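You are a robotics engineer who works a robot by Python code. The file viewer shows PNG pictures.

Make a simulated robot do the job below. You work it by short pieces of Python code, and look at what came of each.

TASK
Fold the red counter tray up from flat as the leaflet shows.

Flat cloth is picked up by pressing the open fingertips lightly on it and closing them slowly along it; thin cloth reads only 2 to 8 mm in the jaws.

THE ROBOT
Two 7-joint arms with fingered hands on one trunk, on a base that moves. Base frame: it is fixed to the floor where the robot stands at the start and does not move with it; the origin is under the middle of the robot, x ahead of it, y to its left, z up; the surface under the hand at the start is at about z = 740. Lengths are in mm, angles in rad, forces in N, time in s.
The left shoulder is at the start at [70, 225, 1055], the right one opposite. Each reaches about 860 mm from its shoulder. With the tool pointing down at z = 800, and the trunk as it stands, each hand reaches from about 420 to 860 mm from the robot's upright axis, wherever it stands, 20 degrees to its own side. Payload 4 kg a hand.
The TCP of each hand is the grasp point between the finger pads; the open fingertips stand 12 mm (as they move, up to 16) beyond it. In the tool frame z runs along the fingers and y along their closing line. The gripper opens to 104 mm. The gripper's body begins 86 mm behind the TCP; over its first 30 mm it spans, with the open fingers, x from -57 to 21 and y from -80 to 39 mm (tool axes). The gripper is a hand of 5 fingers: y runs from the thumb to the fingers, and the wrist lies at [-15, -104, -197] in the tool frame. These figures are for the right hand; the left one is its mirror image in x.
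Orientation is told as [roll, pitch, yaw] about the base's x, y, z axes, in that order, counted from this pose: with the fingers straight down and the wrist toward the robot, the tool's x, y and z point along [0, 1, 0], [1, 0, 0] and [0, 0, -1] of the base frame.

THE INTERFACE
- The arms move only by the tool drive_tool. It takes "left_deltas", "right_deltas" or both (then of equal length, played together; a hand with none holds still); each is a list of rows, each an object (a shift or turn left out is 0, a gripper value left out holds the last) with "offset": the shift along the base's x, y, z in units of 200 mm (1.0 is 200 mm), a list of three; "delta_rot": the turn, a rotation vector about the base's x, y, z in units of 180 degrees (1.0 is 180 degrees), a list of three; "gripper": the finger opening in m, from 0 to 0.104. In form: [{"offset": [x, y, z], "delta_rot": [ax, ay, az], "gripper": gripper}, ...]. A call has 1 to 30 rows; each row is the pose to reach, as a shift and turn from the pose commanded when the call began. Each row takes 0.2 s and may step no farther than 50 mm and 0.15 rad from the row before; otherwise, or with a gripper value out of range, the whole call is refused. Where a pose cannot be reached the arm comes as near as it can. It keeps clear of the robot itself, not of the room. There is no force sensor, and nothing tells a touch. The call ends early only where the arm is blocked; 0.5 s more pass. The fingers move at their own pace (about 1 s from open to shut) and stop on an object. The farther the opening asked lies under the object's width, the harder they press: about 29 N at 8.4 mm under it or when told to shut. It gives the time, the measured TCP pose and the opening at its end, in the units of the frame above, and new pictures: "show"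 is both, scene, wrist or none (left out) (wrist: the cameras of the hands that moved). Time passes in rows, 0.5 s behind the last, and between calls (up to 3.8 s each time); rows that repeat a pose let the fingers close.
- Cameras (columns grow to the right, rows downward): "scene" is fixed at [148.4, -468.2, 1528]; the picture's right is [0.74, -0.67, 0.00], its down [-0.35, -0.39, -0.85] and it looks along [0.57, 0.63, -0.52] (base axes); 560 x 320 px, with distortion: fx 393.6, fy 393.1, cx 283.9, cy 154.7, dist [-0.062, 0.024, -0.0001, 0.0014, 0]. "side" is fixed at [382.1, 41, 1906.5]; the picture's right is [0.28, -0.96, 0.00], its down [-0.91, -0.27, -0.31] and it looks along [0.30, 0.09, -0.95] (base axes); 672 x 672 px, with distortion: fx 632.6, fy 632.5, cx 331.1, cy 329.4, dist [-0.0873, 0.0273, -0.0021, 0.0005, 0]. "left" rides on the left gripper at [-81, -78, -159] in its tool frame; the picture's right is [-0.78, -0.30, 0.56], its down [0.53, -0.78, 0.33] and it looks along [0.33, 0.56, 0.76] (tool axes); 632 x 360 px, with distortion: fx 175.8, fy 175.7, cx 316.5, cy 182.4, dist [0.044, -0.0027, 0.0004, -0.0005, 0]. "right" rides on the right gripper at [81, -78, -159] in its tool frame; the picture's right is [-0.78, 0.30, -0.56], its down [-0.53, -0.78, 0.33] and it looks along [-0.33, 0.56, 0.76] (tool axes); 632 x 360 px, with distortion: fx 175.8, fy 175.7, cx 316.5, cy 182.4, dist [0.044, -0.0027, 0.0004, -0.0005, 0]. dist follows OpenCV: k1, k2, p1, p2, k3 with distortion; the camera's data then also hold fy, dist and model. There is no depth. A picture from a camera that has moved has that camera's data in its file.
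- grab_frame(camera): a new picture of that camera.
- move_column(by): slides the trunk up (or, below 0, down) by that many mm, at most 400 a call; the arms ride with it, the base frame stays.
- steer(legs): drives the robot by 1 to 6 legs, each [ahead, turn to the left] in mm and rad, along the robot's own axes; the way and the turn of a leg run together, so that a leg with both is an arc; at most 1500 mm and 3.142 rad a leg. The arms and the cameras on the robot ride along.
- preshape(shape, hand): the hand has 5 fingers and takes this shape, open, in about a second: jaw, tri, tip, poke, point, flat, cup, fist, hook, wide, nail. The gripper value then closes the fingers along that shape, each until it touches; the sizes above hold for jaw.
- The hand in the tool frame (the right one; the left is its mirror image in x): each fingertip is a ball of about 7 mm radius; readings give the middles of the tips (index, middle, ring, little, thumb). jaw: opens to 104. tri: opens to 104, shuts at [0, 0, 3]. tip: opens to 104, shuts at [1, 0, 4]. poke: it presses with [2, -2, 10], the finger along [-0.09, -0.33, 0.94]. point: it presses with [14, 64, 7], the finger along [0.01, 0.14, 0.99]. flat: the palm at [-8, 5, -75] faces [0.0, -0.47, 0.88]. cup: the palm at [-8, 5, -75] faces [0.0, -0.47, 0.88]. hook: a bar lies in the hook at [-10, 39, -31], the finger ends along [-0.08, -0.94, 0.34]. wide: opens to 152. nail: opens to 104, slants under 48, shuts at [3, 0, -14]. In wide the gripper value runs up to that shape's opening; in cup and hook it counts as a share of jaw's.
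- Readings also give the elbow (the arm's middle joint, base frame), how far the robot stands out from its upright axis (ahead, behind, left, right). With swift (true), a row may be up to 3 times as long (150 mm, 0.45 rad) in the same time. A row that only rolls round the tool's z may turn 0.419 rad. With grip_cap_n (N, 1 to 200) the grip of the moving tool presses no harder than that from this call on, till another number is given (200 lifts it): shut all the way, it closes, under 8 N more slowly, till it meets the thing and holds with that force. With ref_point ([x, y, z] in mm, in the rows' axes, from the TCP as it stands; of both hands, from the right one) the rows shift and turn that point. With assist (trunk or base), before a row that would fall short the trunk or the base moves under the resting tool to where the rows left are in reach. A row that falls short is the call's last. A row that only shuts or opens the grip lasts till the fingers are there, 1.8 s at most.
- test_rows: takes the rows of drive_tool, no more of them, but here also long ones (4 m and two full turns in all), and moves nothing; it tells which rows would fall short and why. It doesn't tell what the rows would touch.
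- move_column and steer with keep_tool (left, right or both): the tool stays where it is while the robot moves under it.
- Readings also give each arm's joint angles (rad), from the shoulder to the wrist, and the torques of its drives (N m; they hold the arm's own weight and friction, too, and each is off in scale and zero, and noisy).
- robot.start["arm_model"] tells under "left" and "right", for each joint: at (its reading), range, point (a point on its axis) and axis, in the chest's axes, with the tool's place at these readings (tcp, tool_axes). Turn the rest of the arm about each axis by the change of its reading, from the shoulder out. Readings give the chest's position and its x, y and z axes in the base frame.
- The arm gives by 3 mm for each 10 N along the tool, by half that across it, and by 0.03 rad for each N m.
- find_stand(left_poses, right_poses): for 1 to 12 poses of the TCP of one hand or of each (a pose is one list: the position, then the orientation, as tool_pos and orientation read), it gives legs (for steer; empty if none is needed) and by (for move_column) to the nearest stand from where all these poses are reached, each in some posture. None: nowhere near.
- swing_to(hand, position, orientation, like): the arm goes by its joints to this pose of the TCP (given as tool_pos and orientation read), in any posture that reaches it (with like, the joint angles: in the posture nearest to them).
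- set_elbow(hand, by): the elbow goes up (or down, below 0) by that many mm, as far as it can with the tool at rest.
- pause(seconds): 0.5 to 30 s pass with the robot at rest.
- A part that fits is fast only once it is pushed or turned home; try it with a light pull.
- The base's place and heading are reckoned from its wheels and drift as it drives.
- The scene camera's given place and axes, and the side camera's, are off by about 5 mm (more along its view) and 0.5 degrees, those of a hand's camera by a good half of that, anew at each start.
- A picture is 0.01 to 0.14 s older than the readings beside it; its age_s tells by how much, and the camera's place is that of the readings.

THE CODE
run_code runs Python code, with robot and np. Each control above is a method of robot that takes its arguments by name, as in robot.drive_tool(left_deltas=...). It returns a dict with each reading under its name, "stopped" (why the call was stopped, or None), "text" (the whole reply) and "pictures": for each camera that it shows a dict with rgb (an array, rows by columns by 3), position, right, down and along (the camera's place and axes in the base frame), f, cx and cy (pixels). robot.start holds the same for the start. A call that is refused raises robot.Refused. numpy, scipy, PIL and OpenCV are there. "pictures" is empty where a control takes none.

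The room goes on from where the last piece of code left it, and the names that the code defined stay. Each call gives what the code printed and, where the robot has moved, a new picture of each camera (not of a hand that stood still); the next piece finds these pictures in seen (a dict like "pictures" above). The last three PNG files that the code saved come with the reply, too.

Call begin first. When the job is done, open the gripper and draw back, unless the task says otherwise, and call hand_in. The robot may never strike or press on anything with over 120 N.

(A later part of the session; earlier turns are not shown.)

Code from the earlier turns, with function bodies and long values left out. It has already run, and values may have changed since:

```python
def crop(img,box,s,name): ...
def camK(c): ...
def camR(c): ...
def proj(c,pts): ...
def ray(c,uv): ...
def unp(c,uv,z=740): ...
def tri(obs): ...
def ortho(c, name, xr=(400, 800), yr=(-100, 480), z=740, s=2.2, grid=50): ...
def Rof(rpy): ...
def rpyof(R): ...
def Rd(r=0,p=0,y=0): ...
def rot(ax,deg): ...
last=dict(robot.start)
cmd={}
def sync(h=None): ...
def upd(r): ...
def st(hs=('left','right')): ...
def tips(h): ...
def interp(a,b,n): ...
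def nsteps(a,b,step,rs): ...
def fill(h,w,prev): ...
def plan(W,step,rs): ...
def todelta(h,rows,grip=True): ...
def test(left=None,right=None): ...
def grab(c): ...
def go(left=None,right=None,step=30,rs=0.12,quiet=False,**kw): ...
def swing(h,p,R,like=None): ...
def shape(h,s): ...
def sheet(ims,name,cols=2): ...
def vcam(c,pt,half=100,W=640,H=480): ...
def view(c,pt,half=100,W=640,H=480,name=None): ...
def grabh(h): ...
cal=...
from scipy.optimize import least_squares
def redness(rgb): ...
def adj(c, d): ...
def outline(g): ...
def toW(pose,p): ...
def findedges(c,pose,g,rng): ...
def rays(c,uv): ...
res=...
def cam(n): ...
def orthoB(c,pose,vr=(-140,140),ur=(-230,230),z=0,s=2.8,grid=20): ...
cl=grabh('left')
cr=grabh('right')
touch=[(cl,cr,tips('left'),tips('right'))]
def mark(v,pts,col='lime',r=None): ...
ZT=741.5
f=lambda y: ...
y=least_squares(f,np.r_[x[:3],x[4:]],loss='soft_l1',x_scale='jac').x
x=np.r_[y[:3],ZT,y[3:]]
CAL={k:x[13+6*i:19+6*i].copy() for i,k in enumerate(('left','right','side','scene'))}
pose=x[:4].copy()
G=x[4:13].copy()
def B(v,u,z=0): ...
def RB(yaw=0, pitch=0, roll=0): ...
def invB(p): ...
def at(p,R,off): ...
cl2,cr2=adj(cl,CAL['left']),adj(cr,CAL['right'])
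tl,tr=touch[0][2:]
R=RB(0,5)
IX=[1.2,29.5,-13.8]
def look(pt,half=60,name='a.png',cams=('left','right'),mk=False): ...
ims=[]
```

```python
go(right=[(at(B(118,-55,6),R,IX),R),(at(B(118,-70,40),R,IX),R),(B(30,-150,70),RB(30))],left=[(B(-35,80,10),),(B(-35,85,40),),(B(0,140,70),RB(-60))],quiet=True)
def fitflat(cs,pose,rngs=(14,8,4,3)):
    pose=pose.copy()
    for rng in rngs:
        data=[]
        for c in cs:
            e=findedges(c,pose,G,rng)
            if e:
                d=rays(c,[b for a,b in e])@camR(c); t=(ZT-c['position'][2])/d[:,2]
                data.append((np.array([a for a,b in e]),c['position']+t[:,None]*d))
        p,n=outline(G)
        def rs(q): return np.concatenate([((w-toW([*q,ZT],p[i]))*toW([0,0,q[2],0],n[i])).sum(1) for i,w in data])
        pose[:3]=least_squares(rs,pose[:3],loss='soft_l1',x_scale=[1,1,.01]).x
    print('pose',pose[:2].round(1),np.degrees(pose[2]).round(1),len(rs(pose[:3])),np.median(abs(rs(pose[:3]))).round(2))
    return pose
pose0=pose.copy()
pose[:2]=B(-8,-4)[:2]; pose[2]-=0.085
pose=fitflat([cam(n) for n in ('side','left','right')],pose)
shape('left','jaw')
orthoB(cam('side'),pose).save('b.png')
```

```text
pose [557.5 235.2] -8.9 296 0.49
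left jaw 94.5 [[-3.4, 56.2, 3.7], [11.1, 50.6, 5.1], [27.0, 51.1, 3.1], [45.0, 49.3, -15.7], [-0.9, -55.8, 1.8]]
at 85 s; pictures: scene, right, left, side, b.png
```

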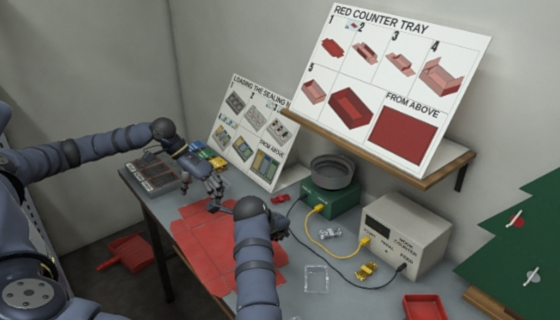

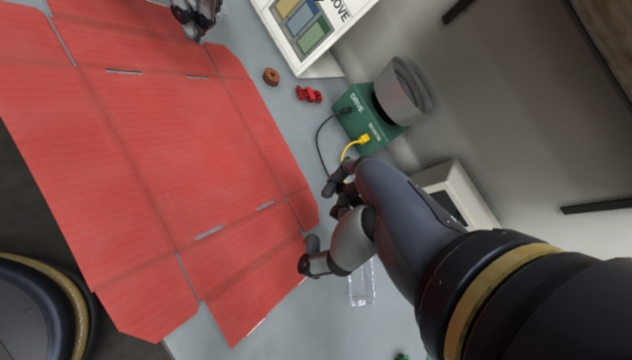

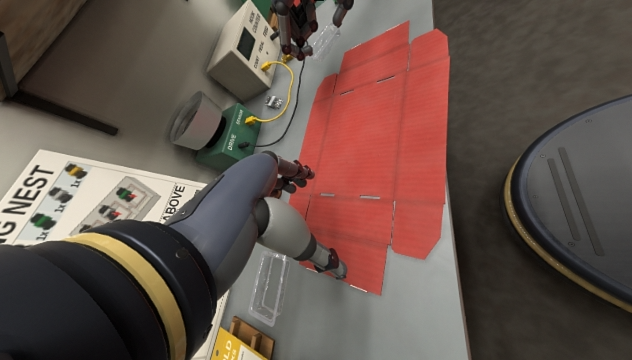

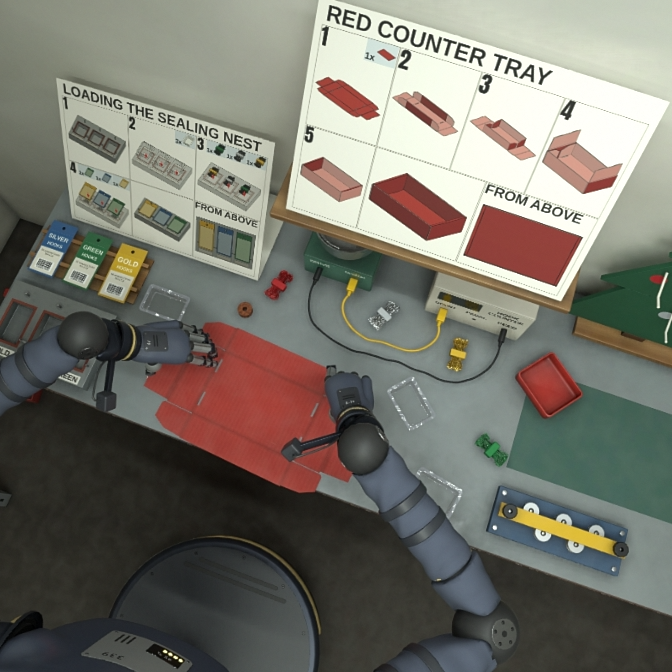

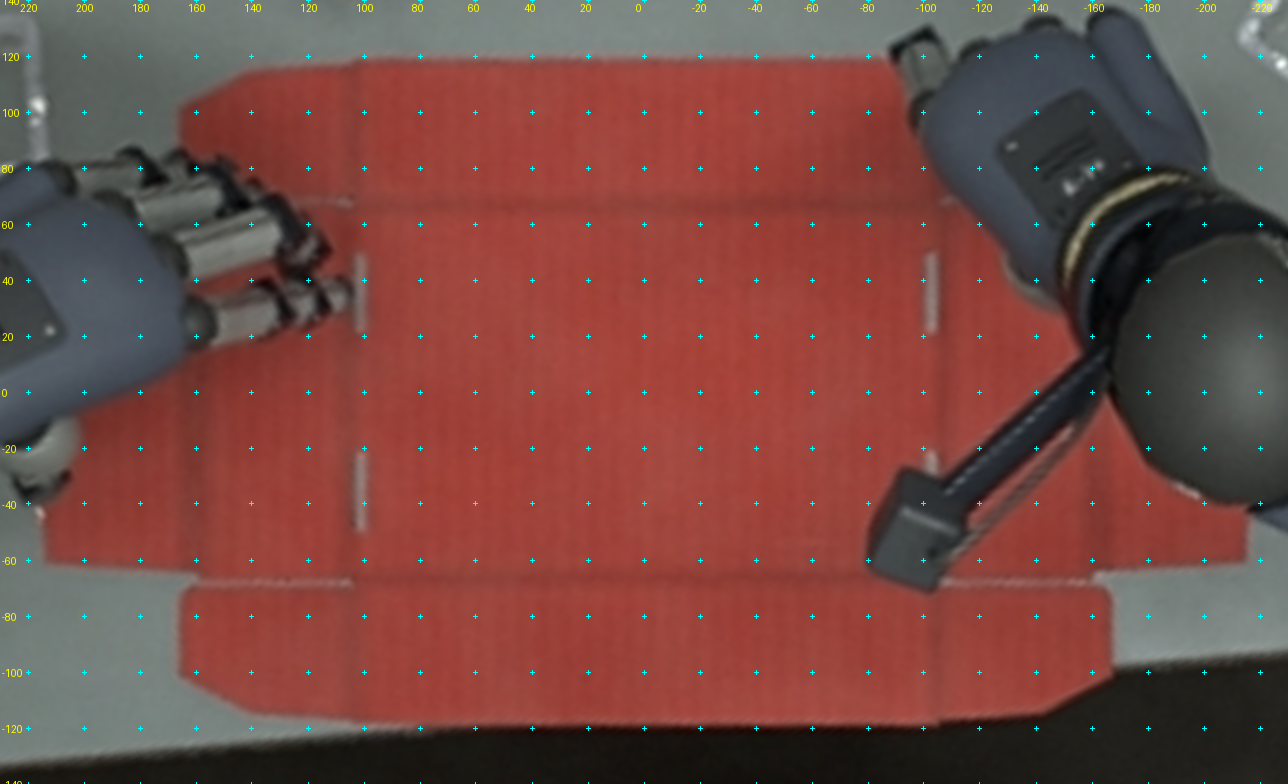

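```python
def rep(h): print(h,'err',(np.array(last[h+'_tool_pos'])-cmd[h][0]).round(1),'tipsB',invB(tips(h)).round(1).tolist() if last[h+'_shape'] in('jaw','tri','wide','flat','hook','cup') else invB(tips(h))[[0,4]].round(1).tolist(),'tq',last[h+'_joint torques'][:4])
go(left=[(B(-35,62,50),RB(-80)),(B(-35,62,18),)],quiet=True); rep('left')
for z in (11,8,6):
    go(left=[(B(-35,62,z),)],quiet=True); rep('left')
R=RB(0,0)
go(right=[(at(B(131,-85,50),R,IX),R),(at(B(131,-85,15),R,IX),R)])
for z in (9,7,5,3.5):
    go(right=[(at(B(131,-85,z),R,IX),R)],quiet=True); rep('right')
vs=look(B(110,-85,15),60)
```

```text
left err [1.4 0.6 0.9] tipsB [[-29.2, 4.7, 16.1], [-12.8, 6.9, 15.5], [3.2, 8.5, 19.3], [18.5, 14.0, 38.1], [-44.3, 121.8, 16.5]] tq [18.49, 2.36, 10.06, 5.26]
left err [ 0.3 -0.9  2.3] tipsB [[-29.8, 3.0, 10.6], [-13.4, 5.3, 10.1], [2.6, 7.0, 13.9], [17.7, 12.6, 32.8], [-45.4, 120.1, 10.8]] tq [17.37, 2.5, 9.47, 5.21]
left err [ 0.6 -0.2  3.7] tipsB [[-29.6, 3.8, 9.1], [-13.2, 6.1, 8.6], [2.8, 7.8, 12.5], [17.8, 13.4, 31.5], [-45.2, 120.8, 9.1]] tq [15.65, 2.82, 6.71, 4.17]
left err [ 0.3 -0.   5.2] tipsB [[-30.1, 3.9, 8.7], [-13.6, 6.2, 8.4], [2.3, 7.8, 12.3], [17.3, 13.4, 31.3], [-45.4, 121.0, 8.4]] tq [13.2, 3.57, 5.89, 3.44]
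right [643.4 135.8 743.4] rpy [ 0.1 -0.2 -8.8] open 43.6 nail err [-1.   1.5  0.7] [ 0.  -0.2  0.1]
right err [-2.1  0.2  1.9] tipsB [[128.2, -85.2, 11.1], [69.1, -84.5, 12.1]] tq [16.3, 0.56, 6.84, 3.72]
right err [-1.   0.3  1.6] tipsB [[129.2, -85.0, 8.8], [70.1, -84.2, 9.8]] tq [16.17, -0.35, 6.58, 3.43]
right err [-1.2  0.7  3.2] tipsB [[129.0, -84.6, 8.4], [69.9, -83.9, 9.4]] tq [14.26, -0.14, 5.67, 2.86]
right err [-1.3  1.4  3.8] tipsB [[128.8, -83.9, 7.5], [69.7, -83.2, 8.5]] tq [13.17, 0.62, 5.35, 1.75]
at 92 s; pictures: scene, right, left, side, a.png
```

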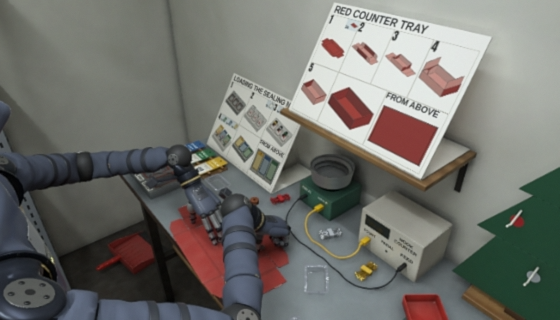

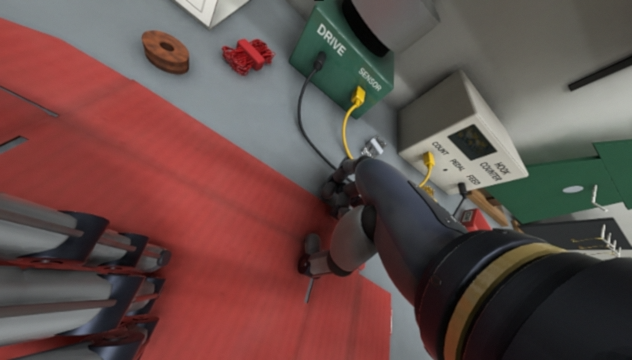

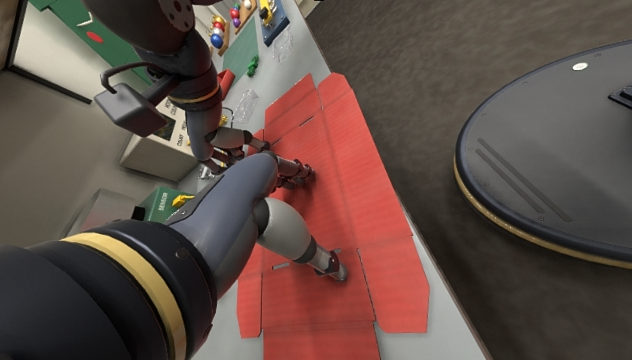

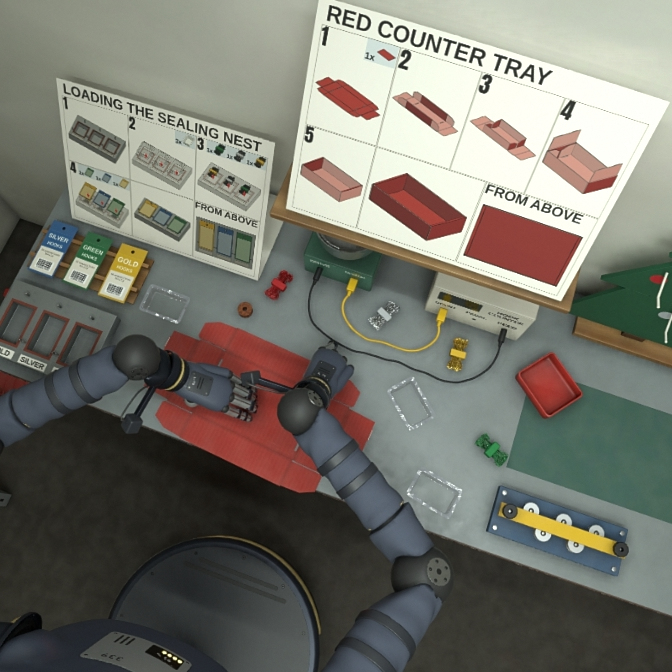

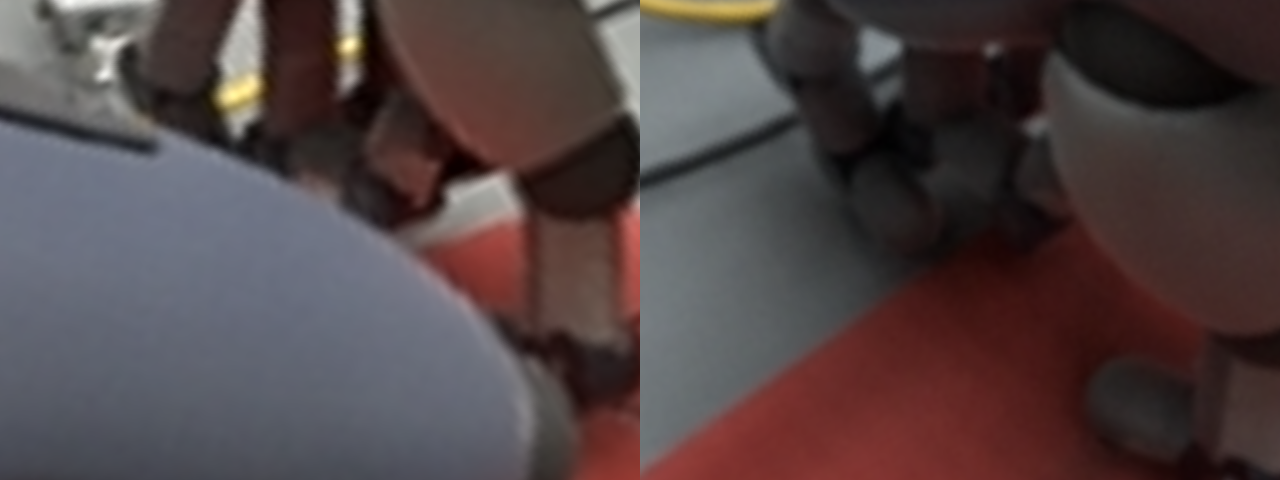

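```python
R=RB(0,2.5)
go(right=[(at(B(130,-85,3.0),R,IX),R)],quiet=True); rep('right')
ims=[]
for v in (126,123,120,117):
    go(right=[(at(B(v,-85,3.0),R,IX),R)],quiet=True,step=2)
    rep('right'); print(last['right_fingertips'][0])
    ims.append(view(cam('right'),B(115,-70,5),40)['rgb'])
    if np.linalg.norm((np.array(last['right_tool_pos'])-cmd['right'][0])[:2])>5: break
sheet(ims,'a.png'); rep('left')
orthoB(cam('side'),pose).save('b.png')
```

```text
right err [-1.8  2.6  1.1] tipsB [[127.1, -82.9, 4.3], [68.0, -82.1, 7.9]] tq [14.31, -0.2, 5.24, 3.31]
right err [-0.5  1.1  2.4] tipsB [[124.6, -84.0, 5.7], [66.0, -83.3, 9.0]] tq [13.27, 1.09, 5.08, 3.04]
[1.1, 28.8, -13.9]
right err [-1.6  0.6  2.7] tipsB [[122.8, -84.3, 5.9], [62.0, -84.7, 8.8]] tq [12.74, 1.05, 4.7, 3.34]
[1.6, 31.1, -13.8]
right err [0.4 0.2 3.2] tipsB [[121.4, -85.4, 5.6], [61.0, -84.6, 9.3]] tq [12.21, -0.87, 4.45, 3.98]
[0.6, 30.7, -12.9]
right err [ 1.2 -1.2  2. ] tipsB [[118.0, -86.3, 5.1], [59.1, -85.8, 8.2]] tq [13.77, -1.46, 4.88, 4.42]
[1.0, 29.2, -13.7]
left err [-0.7 -2.   4.5] tipsB [[-31.0, 1.7, 8.3], [-15.0, 4.0, 7.5], [1.4, 5.5, 11.8], [16.4, 11.2, 30.7], [-45.8, 118.9, 7.4]] tq [15.43, 2.82, 5.85, 2.23]
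at 96 s; pictures: scene, right, side, a.png, b.png
```

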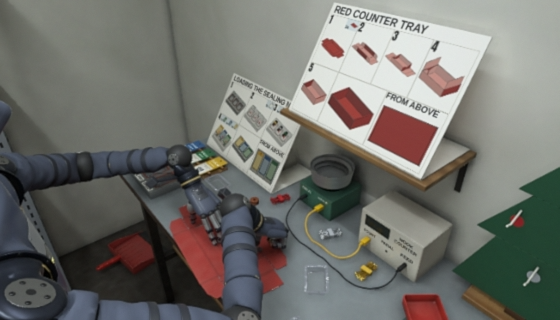

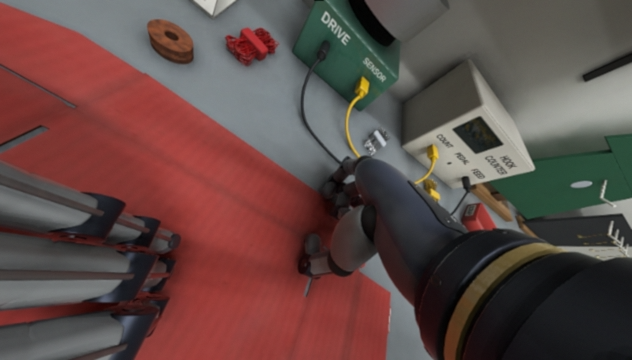

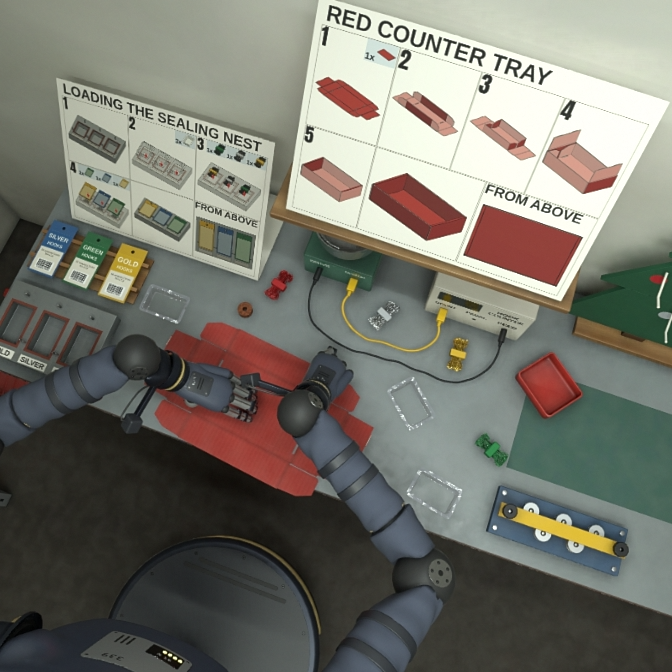

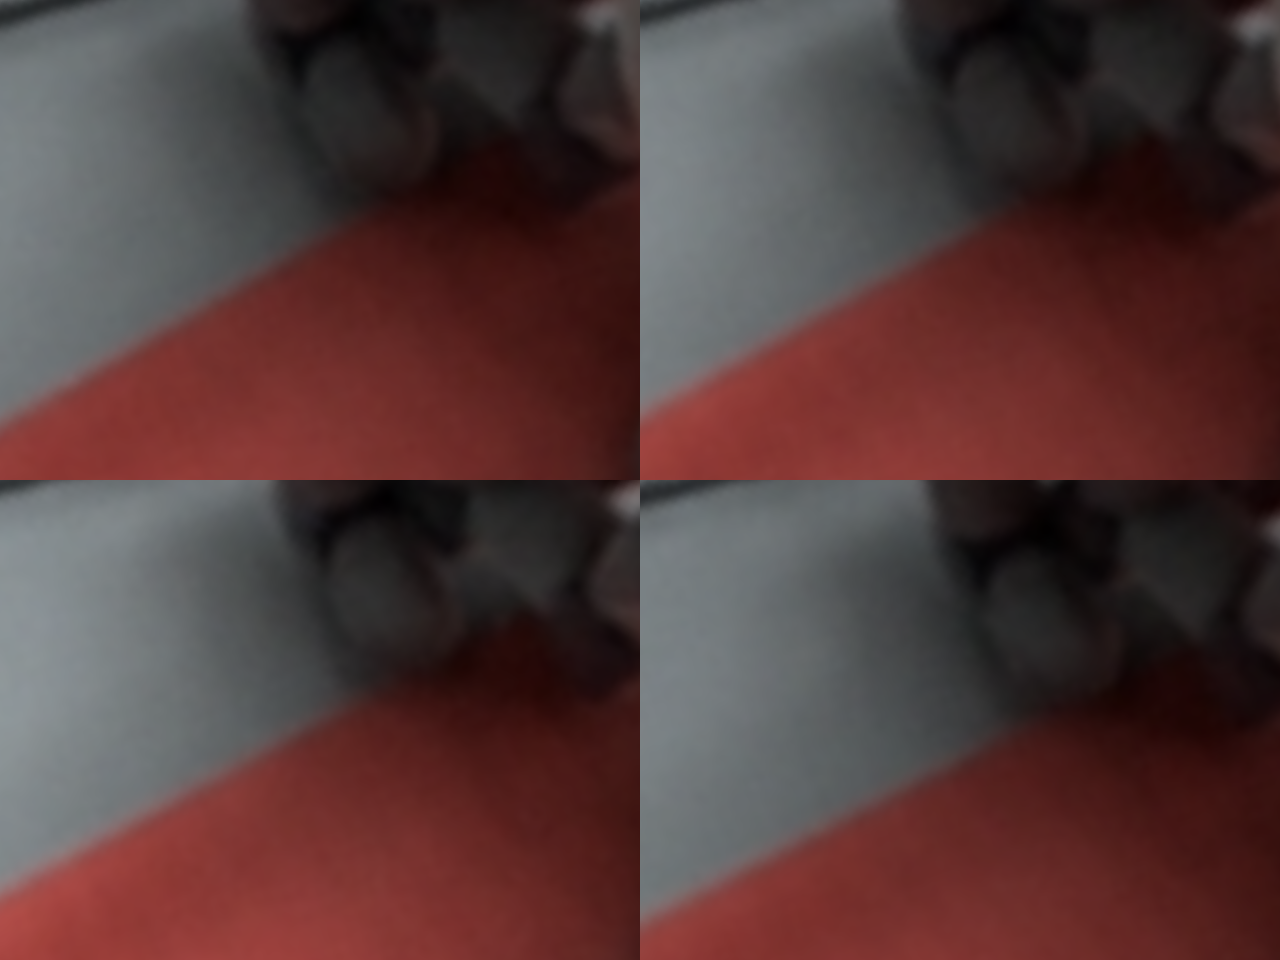

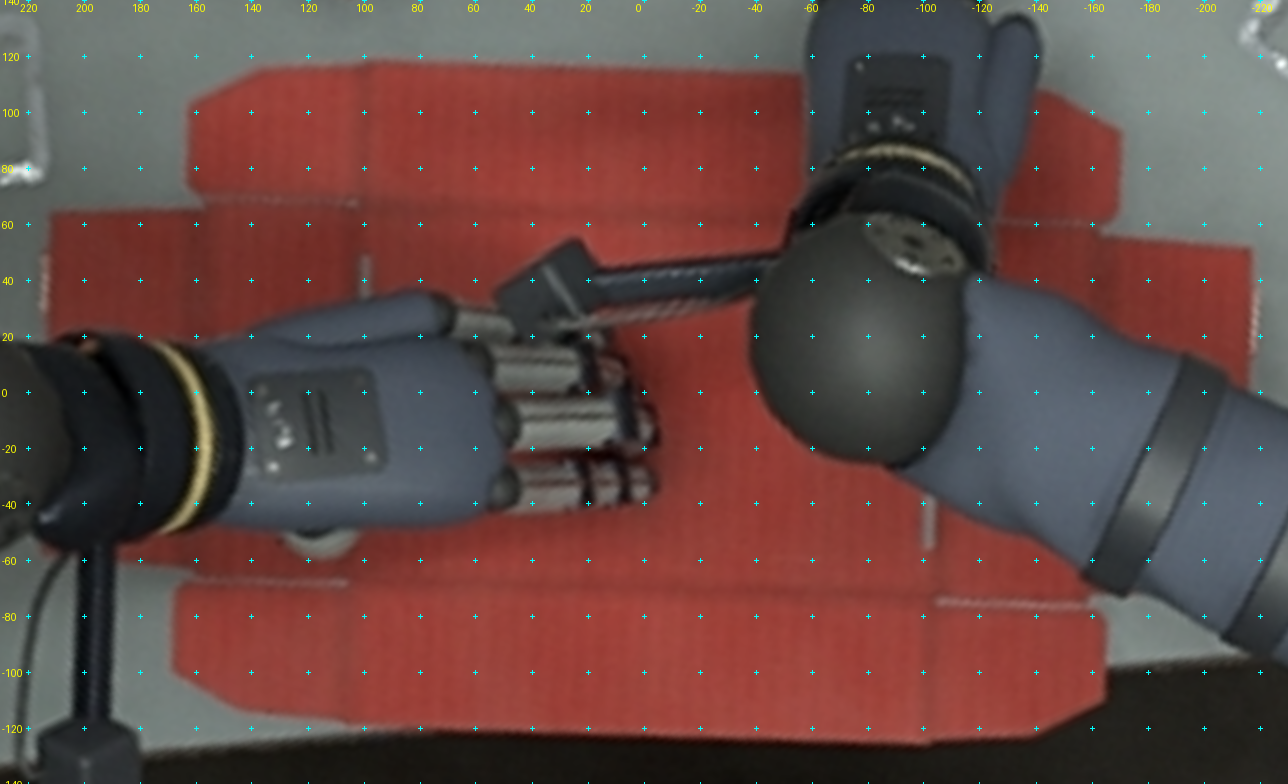

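```python
ims=[]
for v,z in ((116,7),(115,11),(113.5,15),(111,20)):
    go(right=[(at(B(v,-85,z),R,IX),R)],quiet=True,step=2)
    rep('right'); print(last['right_fingertips'][0])
    ims.append(view(cam('right'),B(110,-50,5),60)['rgb'])
sheet(ims,'a.png'); rep('left')
orthoB(cam('side'),pose).save('b.png')
```

```text
right err [ 0.6 -0.9  0.1] tipsB [[117.0, -85.2, 6.7], [57.9, -84.6, 11.2]] tq [14.59, -1.79, 5.94, 5.63]
[1.9, 29.8, -13.3]
right err [-3.   0.1  1.8] tipsB [[109.6, -85.2, 13.5], [53.2, -84.4, 16.9]] tq [15.62, 0.64, 6.53, 3.76]
[1.3, 27.1, -14.3]
right err [-1.6 -0.1  0.1] tipsB [[111.0, -85.6, 15.6], [53.0, -84.3, 19.1]] tq [16.1, 0.45, 6.72, 3.4]
[0.9, 28.6, -14.1]
right err [-0.3  0.   1.6] tipsB [[109.8, -85.3, 22.1], [51.9, -84.0, 25.6]] tq [15.58, 0.55, 6.93, 3.04]
[0.9, 28.6, -14.1]
left err [-0.7 -1.7  3.8] tipsB [[-31.0, 2.0, 7.6], [-15.2, 4.2, 6.6], [1.4, 5.9, 11.1], [16.5, 11.6, 30.0], [-46.0, 119.2, 6.8]] tq [14.69, 3.54, 5.81, 2.8]
at 100 s; pictures: scene, right, side, a.png, b.png
```

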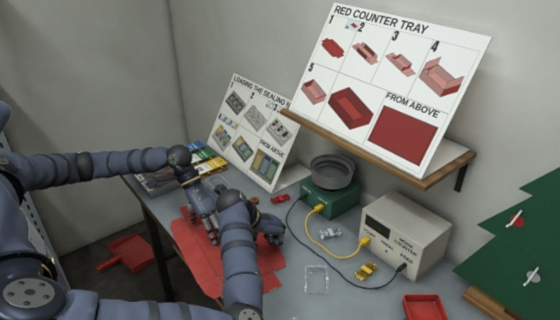

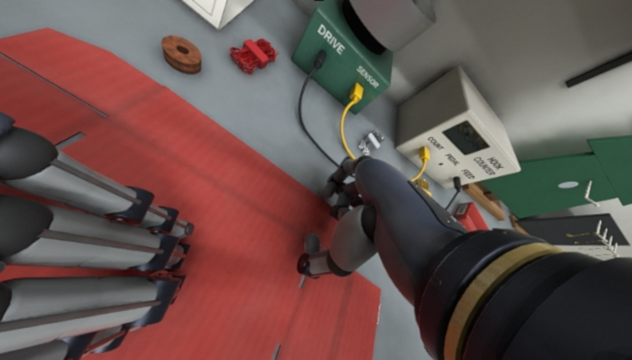

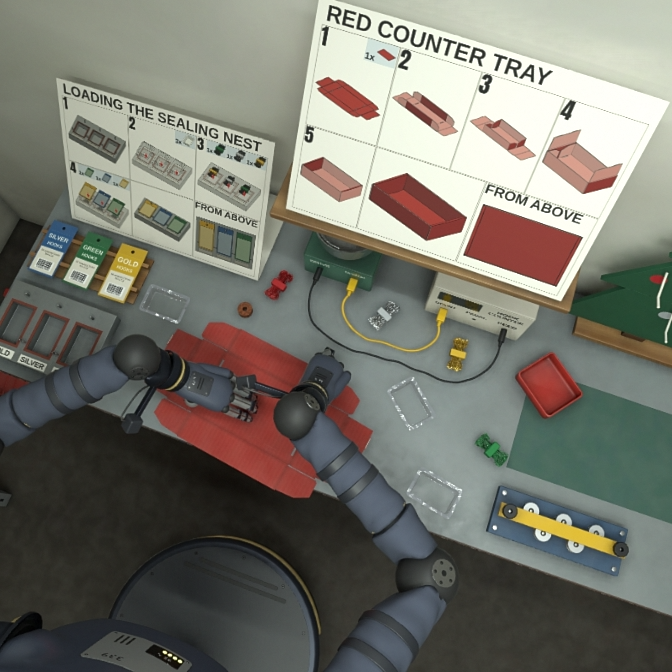

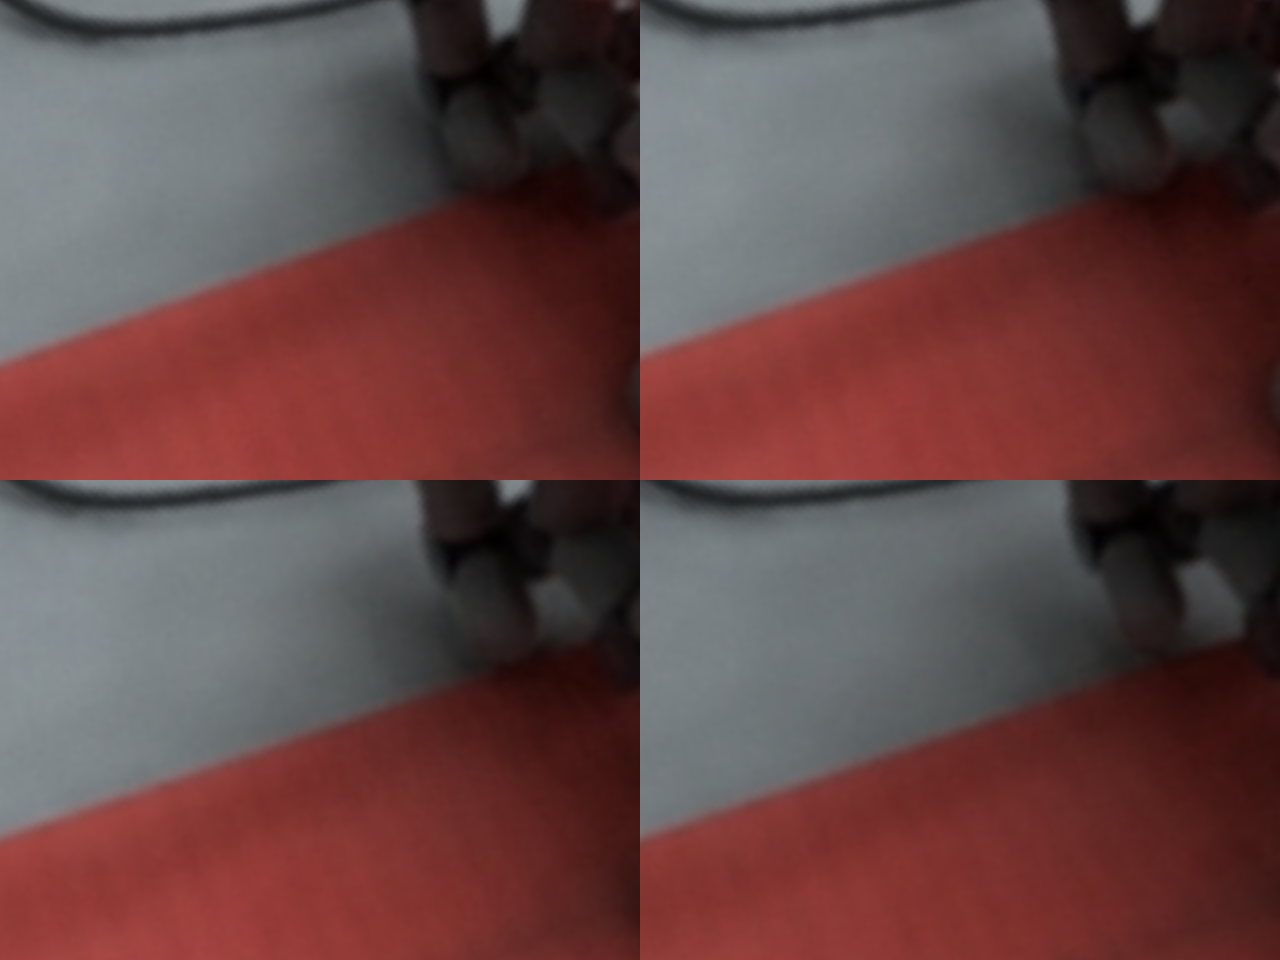

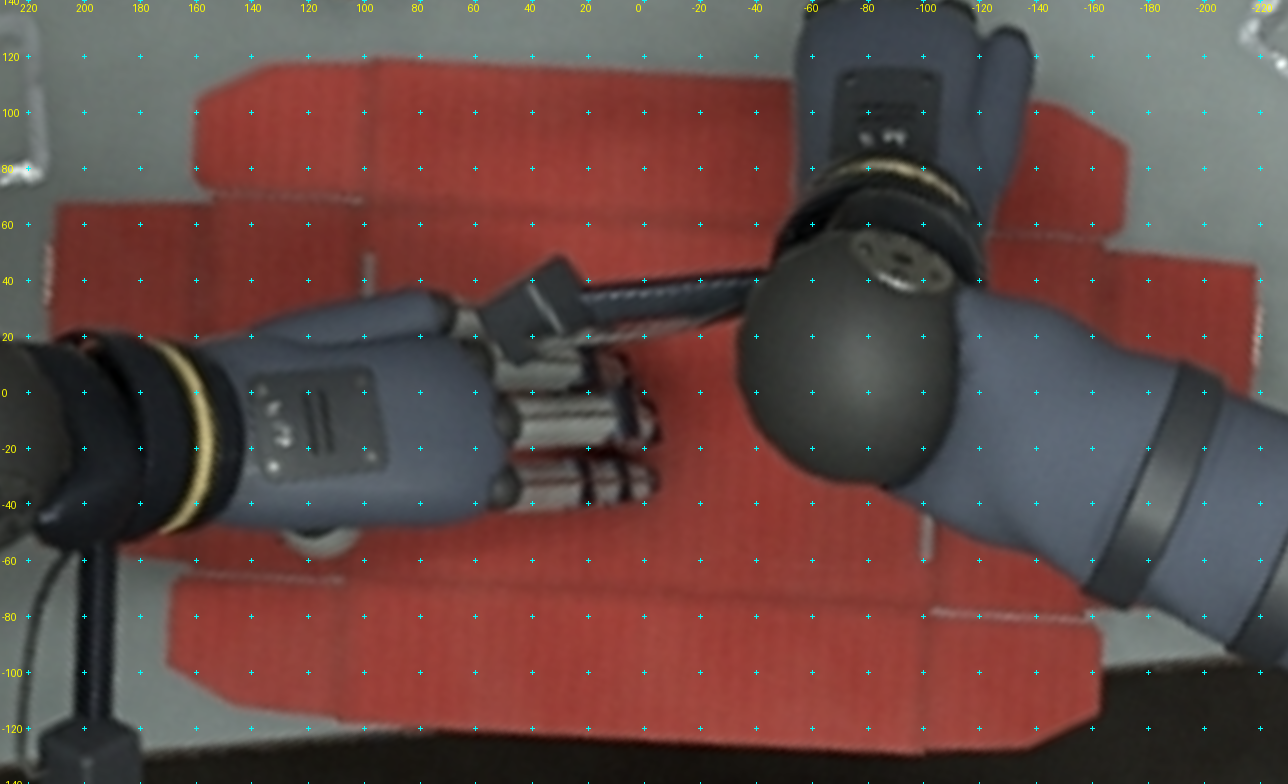

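```python
go(right=[(at(B(110,-90,60),R,IX),R),(B(30,-170,80),RB(30))],quiet=True)
p1=pose.copy(); p1[:2]=B(-6,-2)[:2]; p1[2]-=0.05
pose=fitflat([cam(n) for n in ('side','left','right')],p1)
def carry(h,pa,pb):
    # hand pose that keeps its place on the blank when the blank goes from pose pa to pb
    Rz=rot([0,0,1],np.degrees(pb[2]-pa[2])); p=cmd[h][0]
    return (Rz@(p-[pa[0],pa[1],0])+[pb[0],pb[1],0],Rz@cmd[h][1])
tgt=pose0.copy(); tgt[:2]=toW(pose0,[[-32,0]])[0,:2]
go(left=[carry('left',pose,tgt)],step=4,rs=0.02); rep('left')
pose=fitflat([cam(n) for n in ('side','left','right')],tgt)
print(tgt)
orthoB(cam('side'),pose).save('b.png')
```

```text
pose [552.5 234.5] -11.9 262 0.28
left [506.6 302.2 751.6] rpy [  0.6  -1.1 -80.6] open 103.9 jaw err [ 1.7 -2.6  4.1] [-1.  -0.8  0.2]
left err [ 1.7 -2.6  4.1] tipsB [[-42.9, 0.6, 8.0], [-27.9, 6.0, 7.1], [-11.9, 10.9, 11.7], [1.6, 19.5, 30.7], [-81.0, 112.4, 6.9]] tq [10.35, 5.13, 3.57, 4.03]
pose [539.  237.2] -12.1 246 0.43
[534.1874 240.9517  -0.067  741.5   ]
at 105 s; pictures: scene, right, left, side, b.png
```

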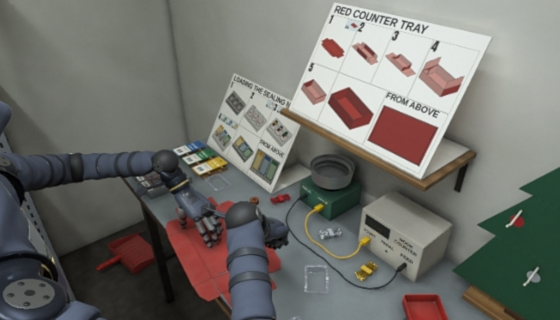

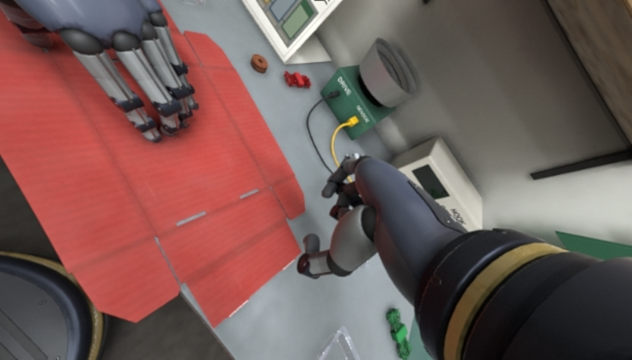

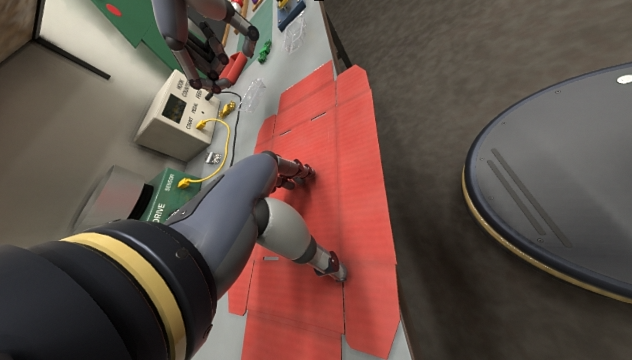

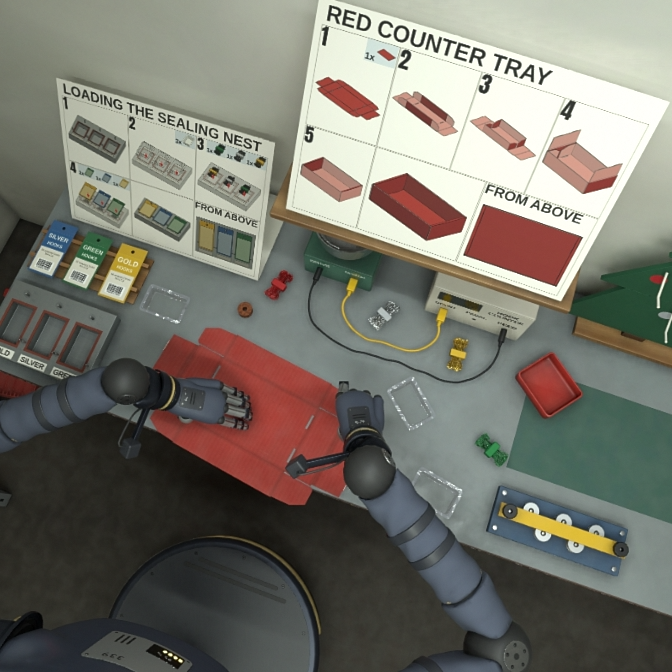

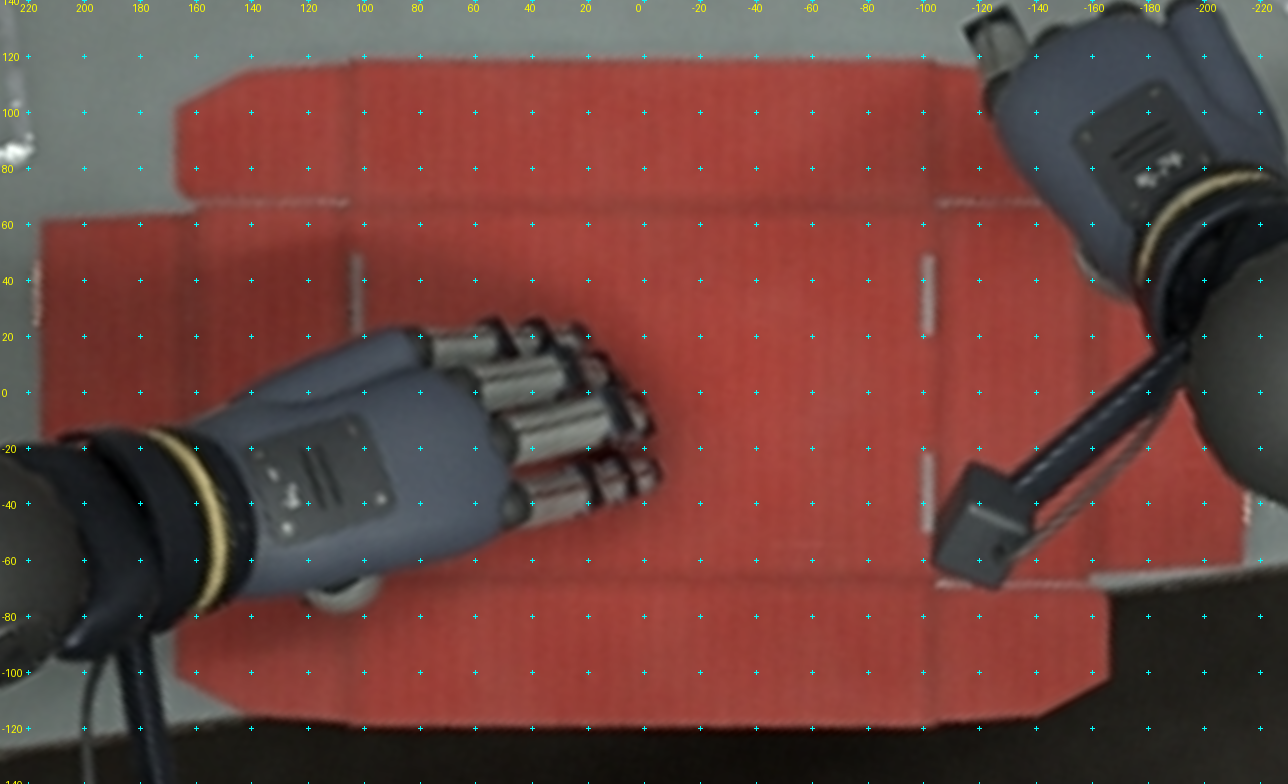

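```python
p=cmd['left'][0]
go(left=[(p+[0,0,10],),(p+[0,0,20],),(B(-20,35,25),RB(-85,-2.5)),(B(-20,35,13),),(B(-20,35,5),)],step=15,quiet=True); rep('left')
go(left=[carry('left',pose,tgt)],step=4,rs=0.02); rep('left')
pose=fitflat([cam(n) for n in ('side','left','right')],tgt,(20,12,6,3))
orthoB(cam('side'),pose).save('b.png')
```

```text
left err [-0.7 -2.2  4. ] tipsB [[-20.7, -25.6, 8.1], [-4.8, -24.8, 7.1], [11.9, -24.4, 11.6], [27.4, -19.6, 30.4], [-25.8, 94.2, 5.3]] tq [14.93, 3.51, 5.42, 3.07]
left [519.2 277.7 750.8] rpy [  0.6  -2.2 -89.6] open 98.4 jaw err [2.6 0.5 4.3] [ 0.3 -0.6 -0.7]
left err [2.6 0.5 4.3] tipsB [[-20.7, -22.5, 8.2], [-5.0, -19.6, 7.3], [11.5, -17.0, 11.9], [26.1, -10.3, 30.9], [-42.6, 92.9, 5.7]] tq [12.64, 3.49, 5.71, 3.73]
pose [529.9 240.8] -8.0 241 0.37
at 109 s; pictures: scene, left, side, b.png
```

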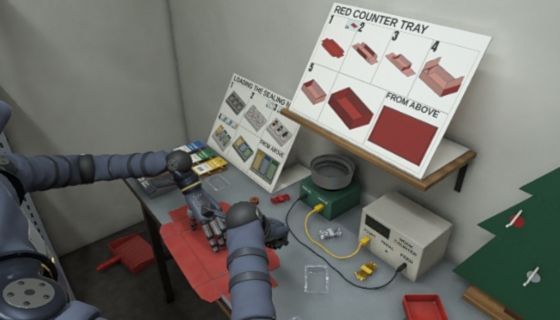

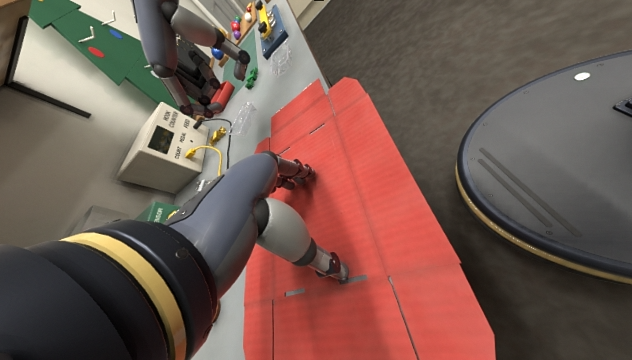

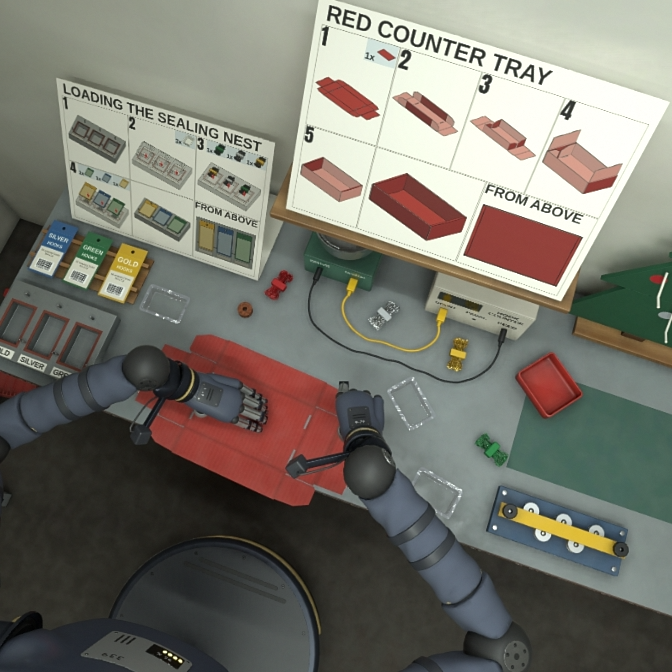

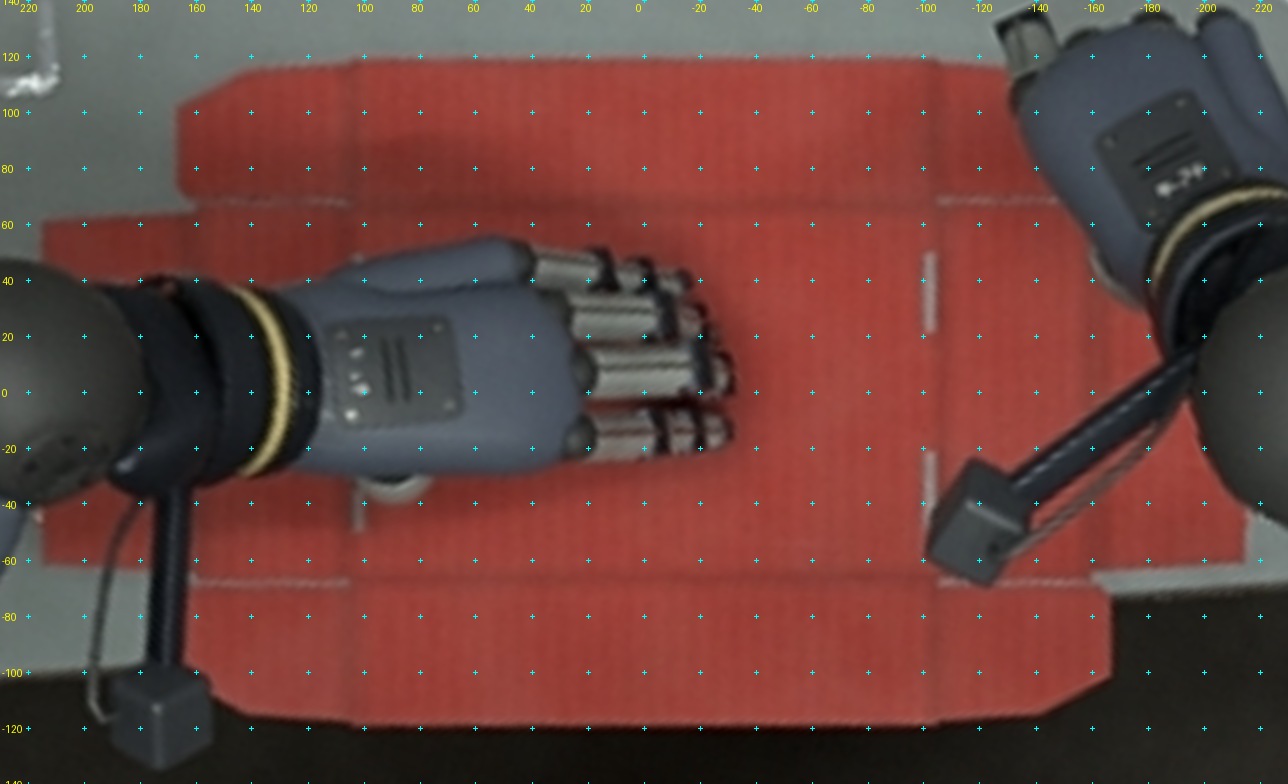

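```python
t2=tgt.copy(); t2[2]+=0.05; t2[0]+=6
go(left=[carry('left',pose,t2)],step=4,rs=0.02); rep('left')
pose=fitflat([cam(n) for n in ('side','left','right')],tgt,(20,12,6,3))
orthoB(cam('side'),pose).save('b.png')
```

```text
left [523.9 276.6 751.2] rpy [  0.2  -1.9 -82.4] open 96.7 jaw err [1.4 1.1 4.7] [ 0.6 -0.1 -0.6]
left err [1.4 1.1 4.7] tipsB [[-0.6, -22.8, 8.4], [14.8, -19.0, 7.4], [31.2, -15.6, 11.9], [45.6, -8.1, 30.7], [-26.3, 93.2, 6.5]] tq [13.92, 1.81, 4.99, 3.85]
pose [530.3 240.6] -7.8 229 0.38
at 111 s; pictures: scene, left, side, b.png
```

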